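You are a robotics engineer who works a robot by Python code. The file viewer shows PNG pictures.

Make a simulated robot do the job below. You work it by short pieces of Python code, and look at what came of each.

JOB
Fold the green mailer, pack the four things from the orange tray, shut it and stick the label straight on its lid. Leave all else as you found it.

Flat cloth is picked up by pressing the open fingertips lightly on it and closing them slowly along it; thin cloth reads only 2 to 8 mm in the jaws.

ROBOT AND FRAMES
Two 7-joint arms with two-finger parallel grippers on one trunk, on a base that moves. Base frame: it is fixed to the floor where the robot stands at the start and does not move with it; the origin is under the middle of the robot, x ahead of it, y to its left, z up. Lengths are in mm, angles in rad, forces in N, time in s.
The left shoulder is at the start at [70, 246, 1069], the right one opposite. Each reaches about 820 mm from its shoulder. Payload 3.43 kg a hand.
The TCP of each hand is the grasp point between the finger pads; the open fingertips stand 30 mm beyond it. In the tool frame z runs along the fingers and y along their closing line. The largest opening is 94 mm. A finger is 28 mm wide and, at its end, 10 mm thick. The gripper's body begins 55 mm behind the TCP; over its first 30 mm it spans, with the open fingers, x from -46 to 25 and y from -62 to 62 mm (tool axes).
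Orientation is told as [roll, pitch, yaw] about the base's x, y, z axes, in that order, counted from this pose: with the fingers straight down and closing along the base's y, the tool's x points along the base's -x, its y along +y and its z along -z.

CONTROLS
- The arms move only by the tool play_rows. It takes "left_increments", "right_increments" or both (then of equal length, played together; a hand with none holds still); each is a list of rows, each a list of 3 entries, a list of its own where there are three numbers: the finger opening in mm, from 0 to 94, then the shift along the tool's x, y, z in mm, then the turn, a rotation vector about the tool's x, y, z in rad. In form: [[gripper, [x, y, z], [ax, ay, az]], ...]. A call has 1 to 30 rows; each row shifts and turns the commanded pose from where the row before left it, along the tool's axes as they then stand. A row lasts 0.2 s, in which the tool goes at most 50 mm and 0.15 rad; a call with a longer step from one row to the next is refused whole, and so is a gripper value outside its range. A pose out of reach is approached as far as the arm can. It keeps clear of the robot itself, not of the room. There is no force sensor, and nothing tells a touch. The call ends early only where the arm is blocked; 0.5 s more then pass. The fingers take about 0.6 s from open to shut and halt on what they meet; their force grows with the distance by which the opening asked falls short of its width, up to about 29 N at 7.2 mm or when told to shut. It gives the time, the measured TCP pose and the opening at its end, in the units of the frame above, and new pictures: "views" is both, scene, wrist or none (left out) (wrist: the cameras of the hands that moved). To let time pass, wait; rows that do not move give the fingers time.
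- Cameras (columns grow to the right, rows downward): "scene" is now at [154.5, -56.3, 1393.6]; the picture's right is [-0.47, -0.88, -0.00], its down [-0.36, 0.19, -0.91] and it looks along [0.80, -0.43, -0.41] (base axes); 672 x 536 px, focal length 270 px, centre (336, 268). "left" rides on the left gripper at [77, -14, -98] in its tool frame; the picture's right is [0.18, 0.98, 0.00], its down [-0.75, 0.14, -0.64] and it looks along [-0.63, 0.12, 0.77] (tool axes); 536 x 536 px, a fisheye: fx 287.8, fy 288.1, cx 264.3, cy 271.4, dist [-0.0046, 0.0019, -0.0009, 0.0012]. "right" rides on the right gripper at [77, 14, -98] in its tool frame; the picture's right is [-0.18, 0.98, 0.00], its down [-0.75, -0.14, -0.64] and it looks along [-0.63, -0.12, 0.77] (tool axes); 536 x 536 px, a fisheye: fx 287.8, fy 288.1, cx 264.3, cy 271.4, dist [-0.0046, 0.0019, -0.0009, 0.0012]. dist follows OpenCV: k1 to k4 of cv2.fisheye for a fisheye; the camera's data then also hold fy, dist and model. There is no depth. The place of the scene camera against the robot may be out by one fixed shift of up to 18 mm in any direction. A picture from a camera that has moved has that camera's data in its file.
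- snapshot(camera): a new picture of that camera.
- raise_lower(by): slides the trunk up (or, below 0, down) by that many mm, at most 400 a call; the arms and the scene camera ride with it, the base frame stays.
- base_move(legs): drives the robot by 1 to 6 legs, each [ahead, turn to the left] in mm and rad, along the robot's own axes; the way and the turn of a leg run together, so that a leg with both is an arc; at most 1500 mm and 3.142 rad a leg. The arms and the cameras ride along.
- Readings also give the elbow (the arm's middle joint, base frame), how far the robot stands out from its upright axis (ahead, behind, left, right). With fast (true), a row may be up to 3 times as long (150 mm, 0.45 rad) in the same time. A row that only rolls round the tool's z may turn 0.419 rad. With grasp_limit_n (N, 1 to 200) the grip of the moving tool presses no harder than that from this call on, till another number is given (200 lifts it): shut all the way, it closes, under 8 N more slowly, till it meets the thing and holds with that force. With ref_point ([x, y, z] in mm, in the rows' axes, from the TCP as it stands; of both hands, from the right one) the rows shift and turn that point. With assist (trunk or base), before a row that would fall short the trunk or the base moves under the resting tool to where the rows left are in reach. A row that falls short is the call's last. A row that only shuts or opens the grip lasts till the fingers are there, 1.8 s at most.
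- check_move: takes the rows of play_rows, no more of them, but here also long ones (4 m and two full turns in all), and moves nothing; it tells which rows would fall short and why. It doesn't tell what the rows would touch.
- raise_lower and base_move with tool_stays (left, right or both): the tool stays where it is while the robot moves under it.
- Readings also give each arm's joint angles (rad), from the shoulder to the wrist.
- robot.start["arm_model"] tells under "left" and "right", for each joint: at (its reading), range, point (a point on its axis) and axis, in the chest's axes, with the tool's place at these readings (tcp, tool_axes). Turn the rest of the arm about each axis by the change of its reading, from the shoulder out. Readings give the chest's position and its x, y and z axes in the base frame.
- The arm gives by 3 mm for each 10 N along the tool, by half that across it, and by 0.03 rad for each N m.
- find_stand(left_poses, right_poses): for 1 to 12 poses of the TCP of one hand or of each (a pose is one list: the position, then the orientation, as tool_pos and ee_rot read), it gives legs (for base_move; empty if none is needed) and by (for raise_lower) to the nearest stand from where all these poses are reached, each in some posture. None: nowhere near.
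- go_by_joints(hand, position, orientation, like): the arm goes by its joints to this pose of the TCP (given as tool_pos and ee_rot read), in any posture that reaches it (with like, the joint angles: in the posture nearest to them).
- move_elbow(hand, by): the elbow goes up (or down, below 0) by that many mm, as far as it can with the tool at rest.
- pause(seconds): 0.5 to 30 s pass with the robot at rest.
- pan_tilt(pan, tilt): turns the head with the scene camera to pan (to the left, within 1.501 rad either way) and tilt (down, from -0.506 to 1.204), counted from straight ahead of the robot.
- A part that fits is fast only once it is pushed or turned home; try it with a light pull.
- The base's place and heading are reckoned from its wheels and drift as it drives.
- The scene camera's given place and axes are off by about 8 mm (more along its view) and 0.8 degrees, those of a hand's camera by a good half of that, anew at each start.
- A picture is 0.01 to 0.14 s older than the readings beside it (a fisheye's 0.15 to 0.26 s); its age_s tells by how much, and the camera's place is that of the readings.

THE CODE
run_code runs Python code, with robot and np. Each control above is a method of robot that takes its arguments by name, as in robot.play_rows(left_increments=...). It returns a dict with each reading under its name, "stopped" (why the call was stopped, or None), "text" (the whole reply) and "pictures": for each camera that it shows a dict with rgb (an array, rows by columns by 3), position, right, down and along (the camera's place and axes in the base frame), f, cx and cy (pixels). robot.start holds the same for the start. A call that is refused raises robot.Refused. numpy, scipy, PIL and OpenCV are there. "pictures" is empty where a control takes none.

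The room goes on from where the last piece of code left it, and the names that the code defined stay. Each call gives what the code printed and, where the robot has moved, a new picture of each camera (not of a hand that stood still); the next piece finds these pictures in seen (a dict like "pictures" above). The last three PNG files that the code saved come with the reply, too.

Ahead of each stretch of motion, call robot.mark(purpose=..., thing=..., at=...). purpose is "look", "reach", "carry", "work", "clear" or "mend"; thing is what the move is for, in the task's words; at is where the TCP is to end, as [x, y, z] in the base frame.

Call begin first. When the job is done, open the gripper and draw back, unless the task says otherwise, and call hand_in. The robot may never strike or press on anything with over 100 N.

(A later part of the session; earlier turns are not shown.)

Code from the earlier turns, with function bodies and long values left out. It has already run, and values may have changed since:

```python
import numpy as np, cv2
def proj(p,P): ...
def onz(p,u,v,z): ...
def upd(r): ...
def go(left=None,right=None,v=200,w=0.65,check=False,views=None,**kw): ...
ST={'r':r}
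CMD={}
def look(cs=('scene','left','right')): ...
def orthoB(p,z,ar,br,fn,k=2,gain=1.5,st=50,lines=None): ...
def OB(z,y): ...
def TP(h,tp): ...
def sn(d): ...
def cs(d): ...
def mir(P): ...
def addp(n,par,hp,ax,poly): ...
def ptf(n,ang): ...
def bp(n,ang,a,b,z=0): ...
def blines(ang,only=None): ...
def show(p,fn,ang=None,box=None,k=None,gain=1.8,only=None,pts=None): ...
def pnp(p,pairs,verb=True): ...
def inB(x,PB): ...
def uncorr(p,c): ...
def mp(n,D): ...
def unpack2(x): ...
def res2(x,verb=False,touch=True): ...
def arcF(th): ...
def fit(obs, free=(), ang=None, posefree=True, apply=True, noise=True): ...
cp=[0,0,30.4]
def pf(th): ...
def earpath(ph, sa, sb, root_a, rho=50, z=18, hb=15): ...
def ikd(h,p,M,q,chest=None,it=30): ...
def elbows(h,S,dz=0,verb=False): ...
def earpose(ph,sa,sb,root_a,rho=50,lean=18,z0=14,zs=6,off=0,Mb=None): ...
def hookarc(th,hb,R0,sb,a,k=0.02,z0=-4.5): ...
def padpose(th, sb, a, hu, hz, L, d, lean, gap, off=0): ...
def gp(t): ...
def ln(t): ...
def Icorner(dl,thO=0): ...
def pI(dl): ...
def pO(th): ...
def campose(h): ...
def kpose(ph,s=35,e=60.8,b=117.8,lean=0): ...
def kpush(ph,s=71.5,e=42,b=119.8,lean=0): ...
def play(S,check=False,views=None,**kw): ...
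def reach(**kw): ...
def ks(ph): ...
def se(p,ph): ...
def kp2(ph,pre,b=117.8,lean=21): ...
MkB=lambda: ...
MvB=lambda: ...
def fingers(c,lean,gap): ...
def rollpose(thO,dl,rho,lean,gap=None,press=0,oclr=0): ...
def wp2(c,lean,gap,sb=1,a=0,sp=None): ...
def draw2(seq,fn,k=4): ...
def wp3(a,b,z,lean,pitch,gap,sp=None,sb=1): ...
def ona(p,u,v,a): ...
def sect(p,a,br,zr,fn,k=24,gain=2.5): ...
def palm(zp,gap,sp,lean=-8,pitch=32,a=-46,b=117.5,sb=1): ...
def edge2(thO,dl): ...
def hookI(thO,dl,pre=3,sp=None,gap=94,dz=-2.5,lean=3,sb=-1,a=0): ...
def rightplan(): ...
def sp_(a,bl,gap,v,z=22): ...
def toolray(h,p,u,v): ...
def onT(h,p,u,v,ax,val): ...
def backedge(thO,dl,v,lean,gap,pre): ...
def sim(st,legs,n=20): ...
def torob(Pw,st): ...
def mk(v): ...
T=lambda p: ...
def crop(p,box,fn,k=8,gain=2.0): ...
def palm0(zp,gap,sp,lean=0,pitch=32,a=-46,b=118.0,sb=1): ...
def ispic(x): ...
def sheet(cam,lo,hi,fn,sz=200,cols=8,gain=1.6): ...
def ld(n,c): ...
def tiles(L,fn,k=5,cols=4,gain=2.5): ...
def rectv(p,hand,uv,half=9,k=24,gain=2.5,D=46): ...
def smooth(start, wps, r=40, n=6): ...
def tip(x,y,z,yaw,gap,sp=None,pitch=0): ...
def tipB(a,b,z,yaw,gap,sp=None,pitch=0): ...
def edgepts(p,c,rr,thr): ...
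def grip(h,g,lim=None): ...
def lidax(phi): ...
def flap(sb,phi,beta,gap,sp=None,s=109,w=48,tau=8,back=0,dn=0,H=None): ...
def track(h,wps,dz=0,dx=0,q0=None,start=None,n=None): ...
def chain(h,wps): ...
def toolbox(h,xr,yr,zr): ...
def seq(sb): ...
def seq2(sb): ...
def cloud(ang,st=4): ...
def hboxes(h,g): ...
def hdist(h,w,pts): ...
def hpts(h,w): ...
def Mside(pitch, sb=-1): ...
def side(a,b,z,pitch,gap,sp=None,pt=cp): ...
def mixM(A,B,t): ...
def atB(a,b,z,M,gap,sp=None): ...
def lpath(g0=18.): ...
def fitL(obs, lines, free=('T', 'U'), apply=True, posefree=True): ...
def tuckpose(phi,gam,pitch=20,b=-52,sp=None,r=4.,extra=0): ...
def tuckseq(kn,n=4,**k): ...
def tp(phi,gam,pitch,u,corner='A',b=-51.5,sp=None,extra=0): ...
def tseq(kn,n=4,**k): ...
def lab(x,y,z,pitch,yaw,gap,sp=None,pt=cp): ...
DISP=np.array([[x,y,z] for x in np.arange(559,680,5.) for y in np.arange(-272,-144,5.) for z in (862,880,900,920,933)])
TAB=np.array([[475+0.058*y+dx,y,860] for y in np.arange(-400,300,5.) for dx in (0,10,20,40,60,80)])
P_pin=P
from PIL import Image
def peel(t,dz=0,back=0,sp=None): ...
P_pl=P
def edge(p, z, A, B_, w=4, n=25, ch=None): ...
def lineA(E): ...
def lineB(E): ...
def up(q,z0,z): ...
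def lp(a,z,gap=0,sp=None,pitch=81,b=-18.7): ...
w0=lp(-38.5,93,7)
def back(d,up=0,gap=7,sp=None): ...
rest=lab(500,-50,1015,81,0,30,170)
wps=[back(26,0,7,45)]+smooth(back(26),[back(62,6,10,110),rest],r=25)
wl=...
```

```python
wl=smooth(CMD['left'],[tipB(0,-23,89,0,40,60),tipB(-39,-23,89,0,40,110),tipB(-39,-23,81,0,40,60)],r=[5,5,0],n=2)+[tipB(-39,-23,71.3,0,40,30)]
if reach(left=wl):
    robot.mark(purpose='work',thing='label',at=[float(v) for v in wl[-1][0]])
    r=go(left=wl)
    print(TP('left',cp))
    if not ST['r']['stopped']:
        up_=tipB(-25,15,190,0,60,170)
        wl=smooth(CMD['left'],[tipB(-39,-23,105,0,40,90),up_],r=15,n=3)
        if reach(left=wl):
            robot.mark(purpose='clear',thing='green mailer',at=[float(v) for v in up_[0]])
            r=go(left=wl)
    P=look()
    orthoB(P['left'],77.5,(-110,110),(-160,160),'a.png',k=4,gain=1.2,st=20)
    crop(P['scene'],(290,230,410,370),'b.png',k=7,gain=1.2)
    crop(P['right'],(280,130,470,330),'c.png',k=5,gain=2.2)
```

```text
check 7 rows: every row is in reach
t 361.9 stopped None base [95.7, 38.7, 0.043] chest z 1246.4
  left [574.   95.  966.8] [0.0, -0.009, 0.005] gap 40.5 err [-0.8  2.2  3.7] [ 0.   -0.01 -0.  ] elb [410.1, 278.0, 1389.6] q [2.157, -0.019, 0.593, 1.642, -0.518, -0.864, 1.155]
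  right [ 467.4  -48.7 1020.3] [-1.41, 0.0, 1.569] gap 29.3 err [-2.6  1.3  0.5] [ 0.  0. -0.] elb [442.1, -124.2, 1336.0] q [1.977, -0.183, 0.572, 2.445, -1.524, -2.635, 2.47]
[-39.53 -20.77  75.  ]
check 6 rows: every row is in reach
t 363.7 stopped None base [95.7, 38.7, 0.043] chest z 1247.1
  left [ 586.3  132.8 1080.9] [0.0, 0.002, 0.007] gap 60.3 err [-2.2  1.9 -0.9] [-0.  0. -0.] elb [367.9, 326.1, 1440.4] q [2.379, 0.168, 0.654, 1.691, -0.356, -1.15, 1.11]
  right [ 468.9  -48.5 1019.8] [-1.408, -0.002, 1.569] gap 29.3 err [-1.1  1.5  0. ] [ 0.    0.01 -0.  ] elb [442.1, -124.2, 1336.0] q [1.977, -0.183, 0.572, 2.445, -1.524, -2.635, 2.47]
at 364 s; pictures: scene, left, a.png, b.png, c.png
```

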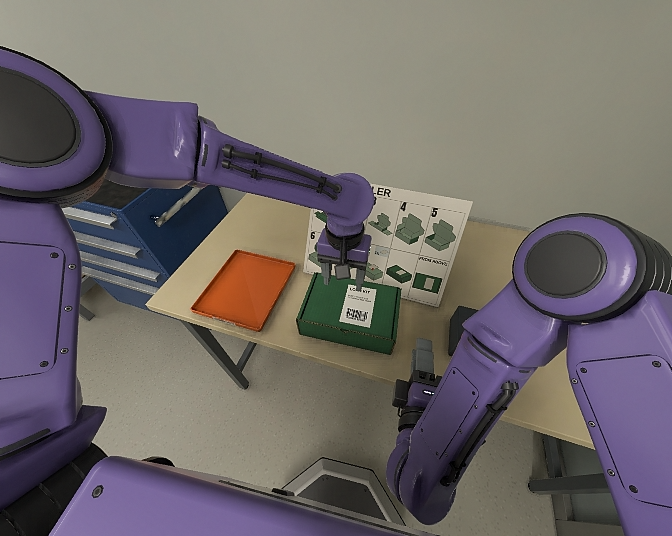

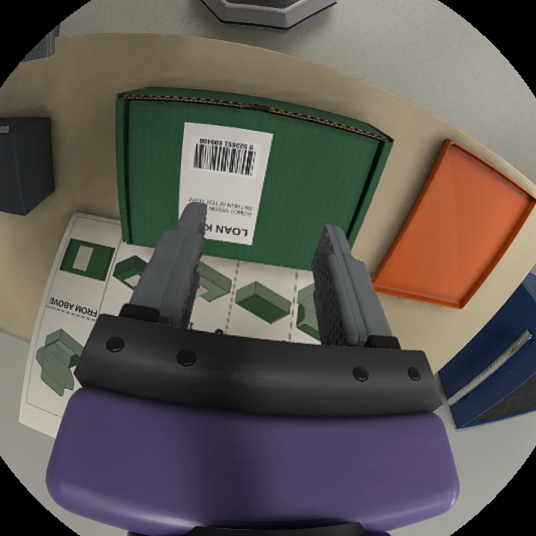

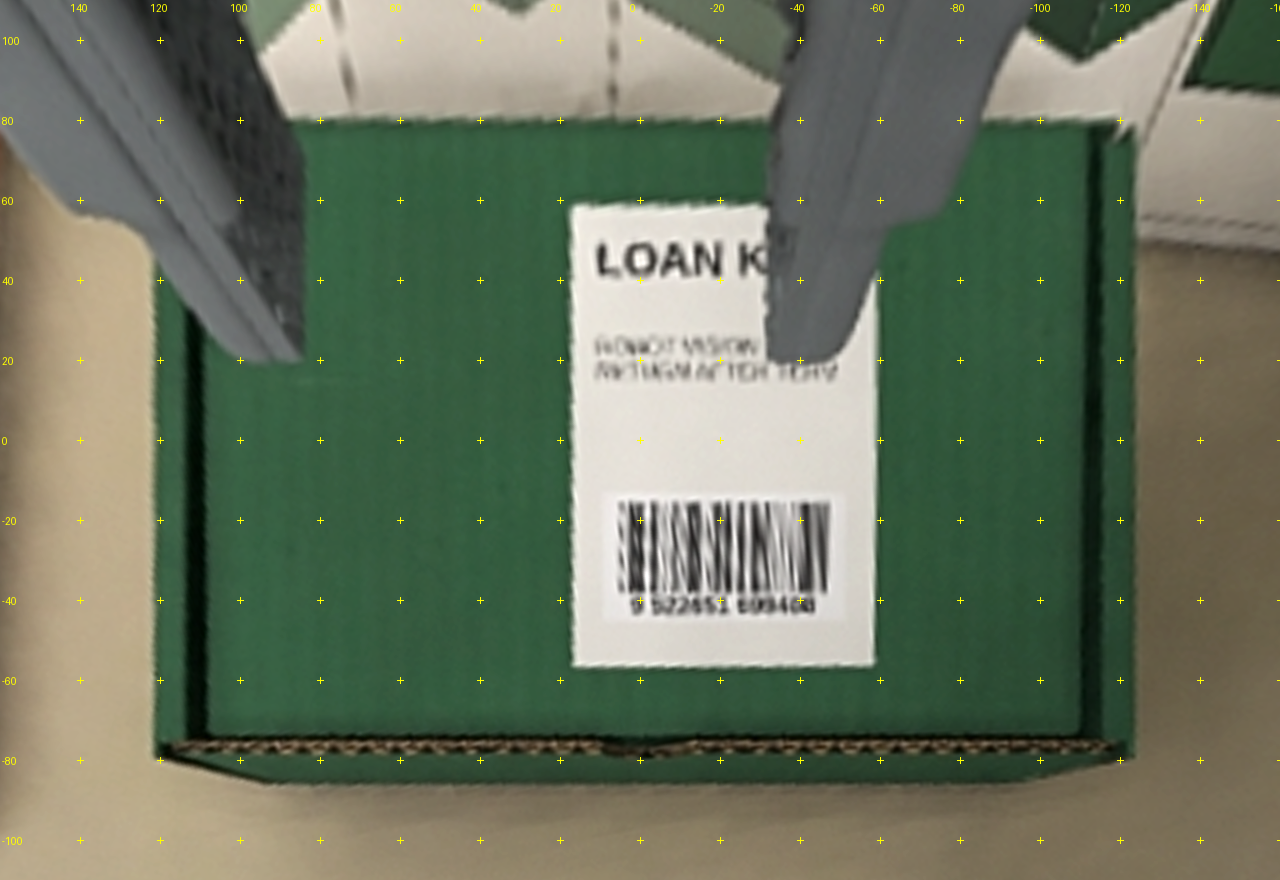

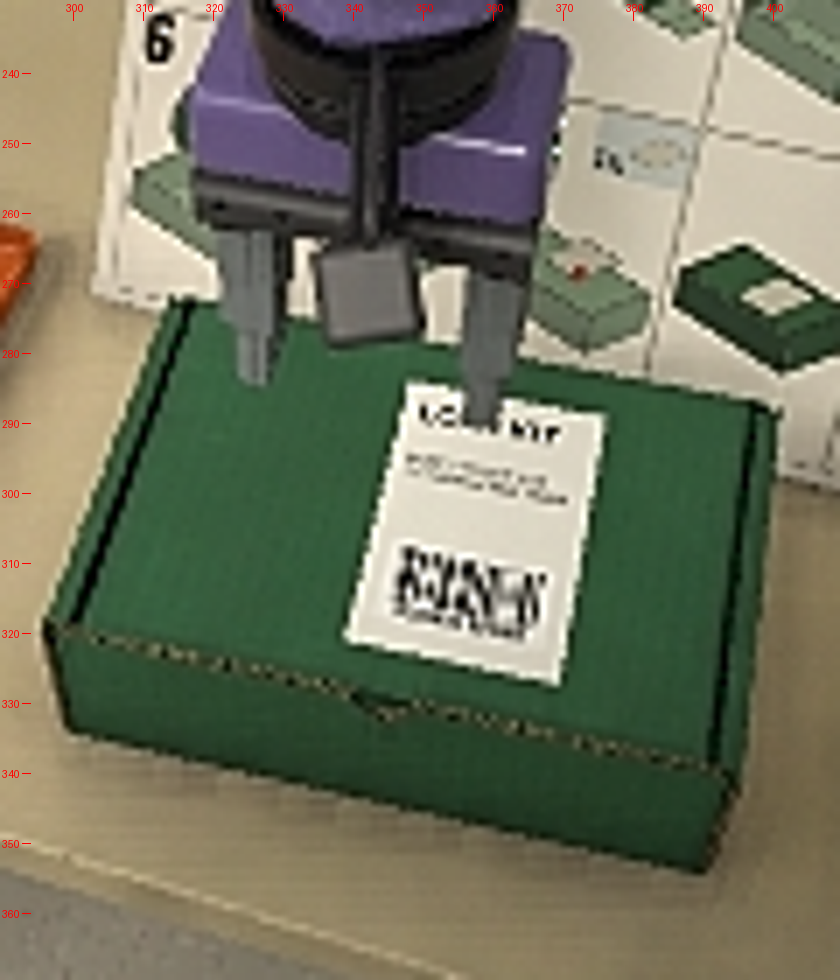

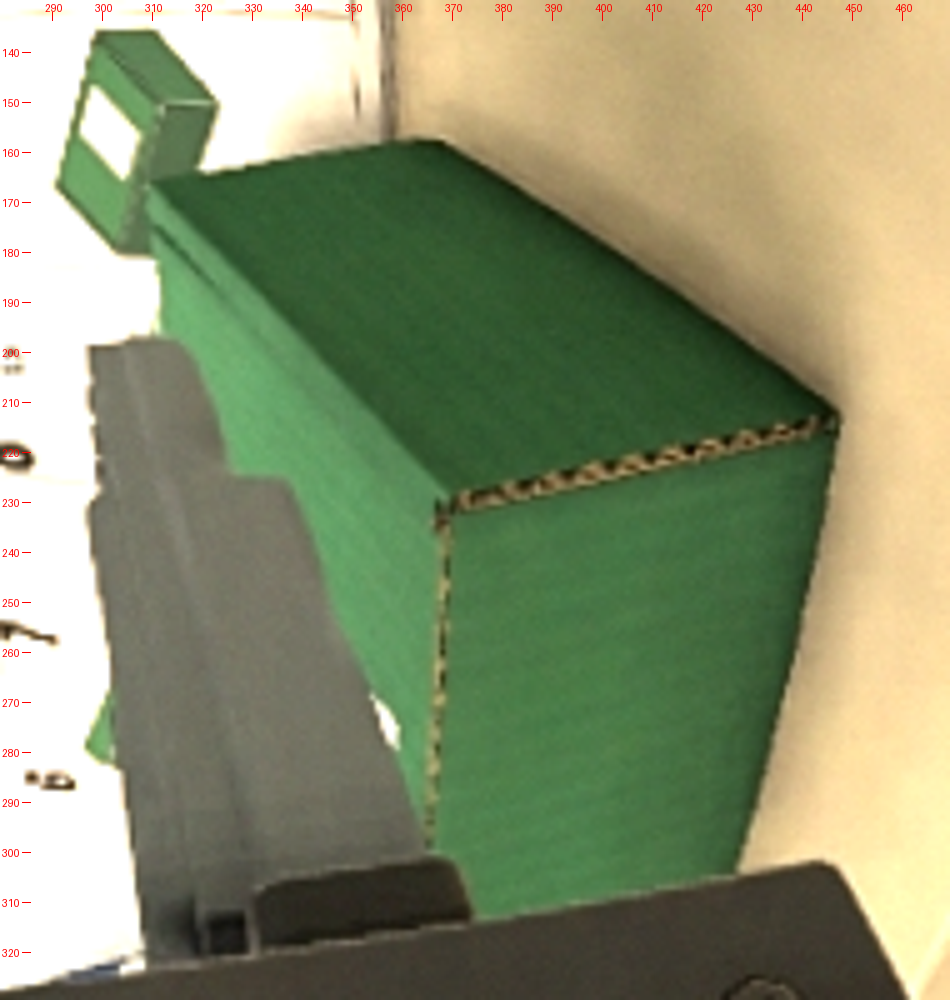

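```python
r=robot.pause(seconds=2); upd(r)
P=look(); pl=P['left']
print('box front',lineA(np.vstack([edge(pl,77.5,(-74.5,100),(-74.5,20),2,ch=0),edge(pl,77.5,(-74.5,-20),(-74.5,-100),2,ch=0)])))
print('box back',lineA(np.vstack([edge(pl,77.5,(80,75),(80,-25),3,ch=0)])))
print('box left',lineB(edge(pl,77.5,(-70,121.3),(25,121.3),3,ch=0)),'right',lineB(edge(pl,77.5,(-70,-123.6),(60,-123.6),3,ch=0)))
print('label left',lineB(edge(pl,77.5,(-52,17),(54,17),3,ch=0)),'right',lineB(edge(pl,77.5,(-52,-59),(30,-59),3,ch=0)))
print('label near',lineA(edge(pl,77.5,(-56.5,13),(-56.5,-55),3,ch=0)),'far',lineA(edge(pl,77.5,(58.8,13),(58.8,-26),3,ch=0)))
crop(P['right'],(270,60,345,145),'a.png',k=10,gain=1.3)
Image.fromarray(P['scene']['rgb']).resize((1344,1072),Image.LANCZOS).save('b.png')
# dispenser corner now against before the peel
print(onz(P_pin['scene'],457.5,306.8,933) if 0 else '', proj(P['scene'],onz(P_pl['scene'],457.5,306.8,933)))
crop(P['scene'],(430,290,500,360),'c.png',k=8,gain=1.3)
```

```text
box front (-75.62, 0.03, 0.18)
box back (78.99, 0.01, 0.29)
box left (120.07, -0.14, 0.13) right (-124.15, -0.01, 0.13)
label left (16.37, 0.22, 0.17) right (-59.29, -0.37, 0.18)
label near (-57.26, 0.21, 0.16) far (57.61, -0.22, 0.24)
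 [458.36 305.46]
at 366 s; pictures: scene, a.png, b.png, c.png
```

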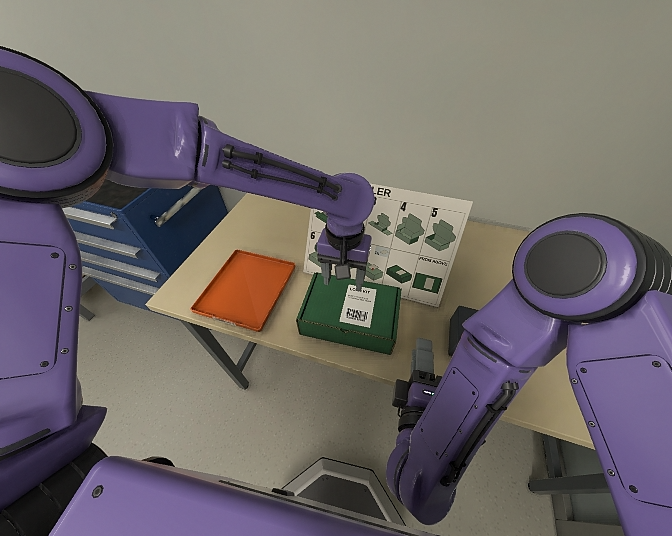

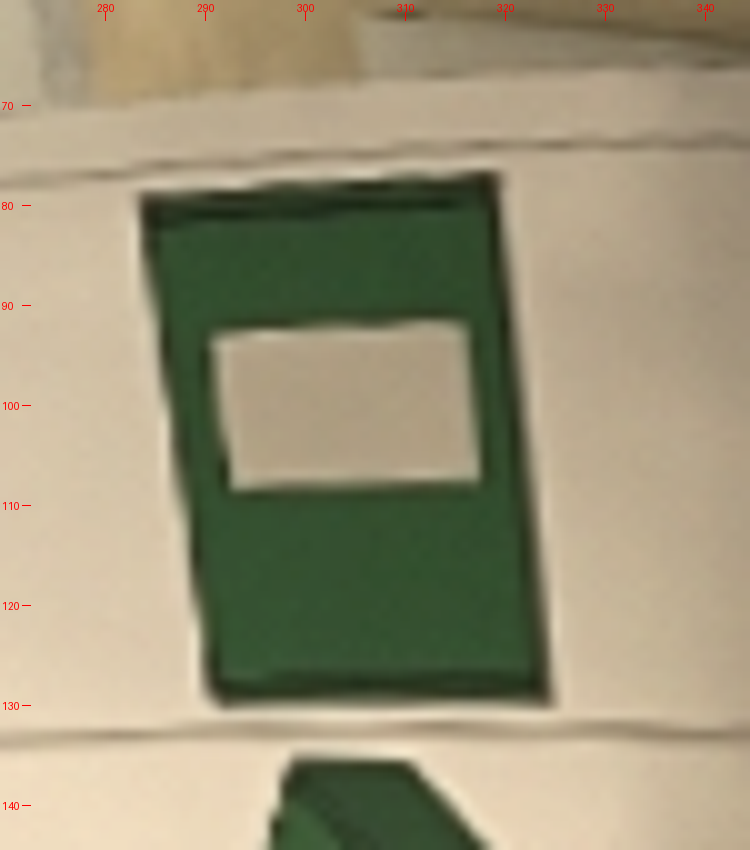

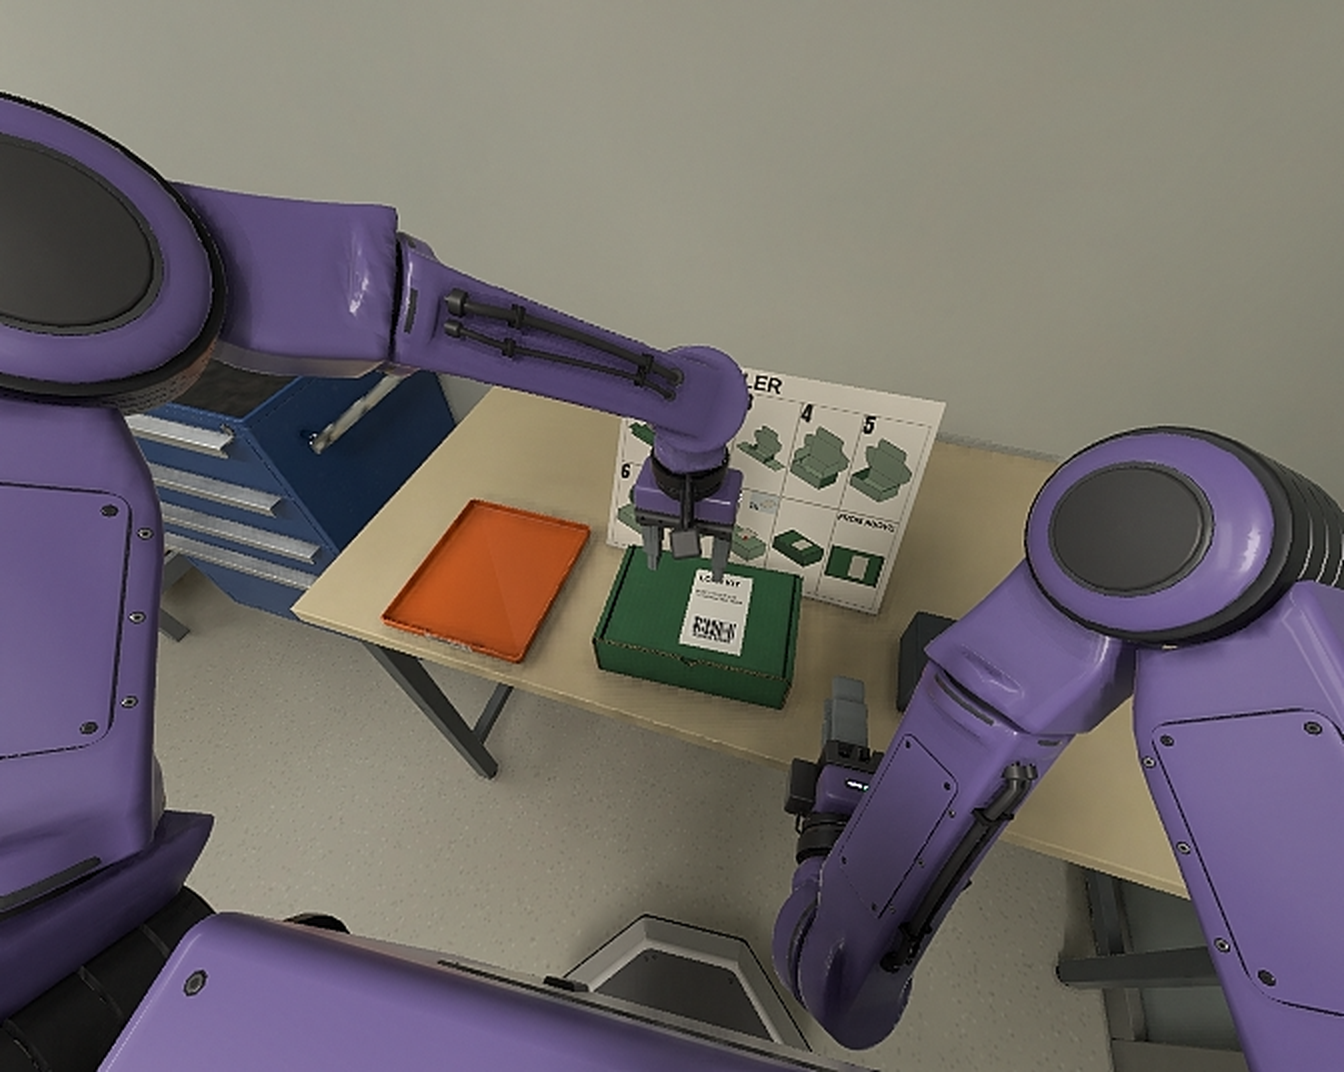

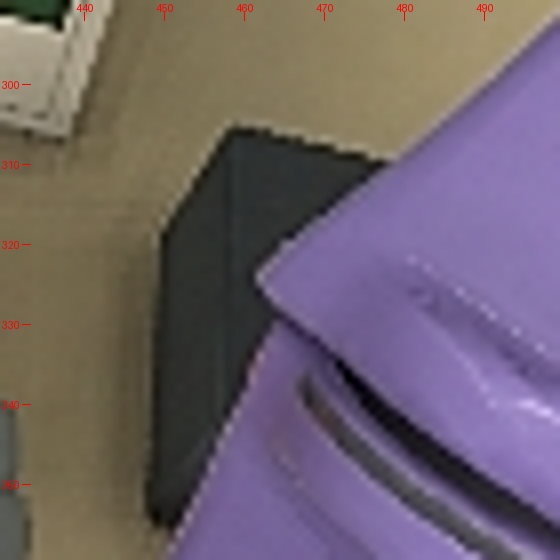

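Request:
hand_in()

```text
Handed in.
```

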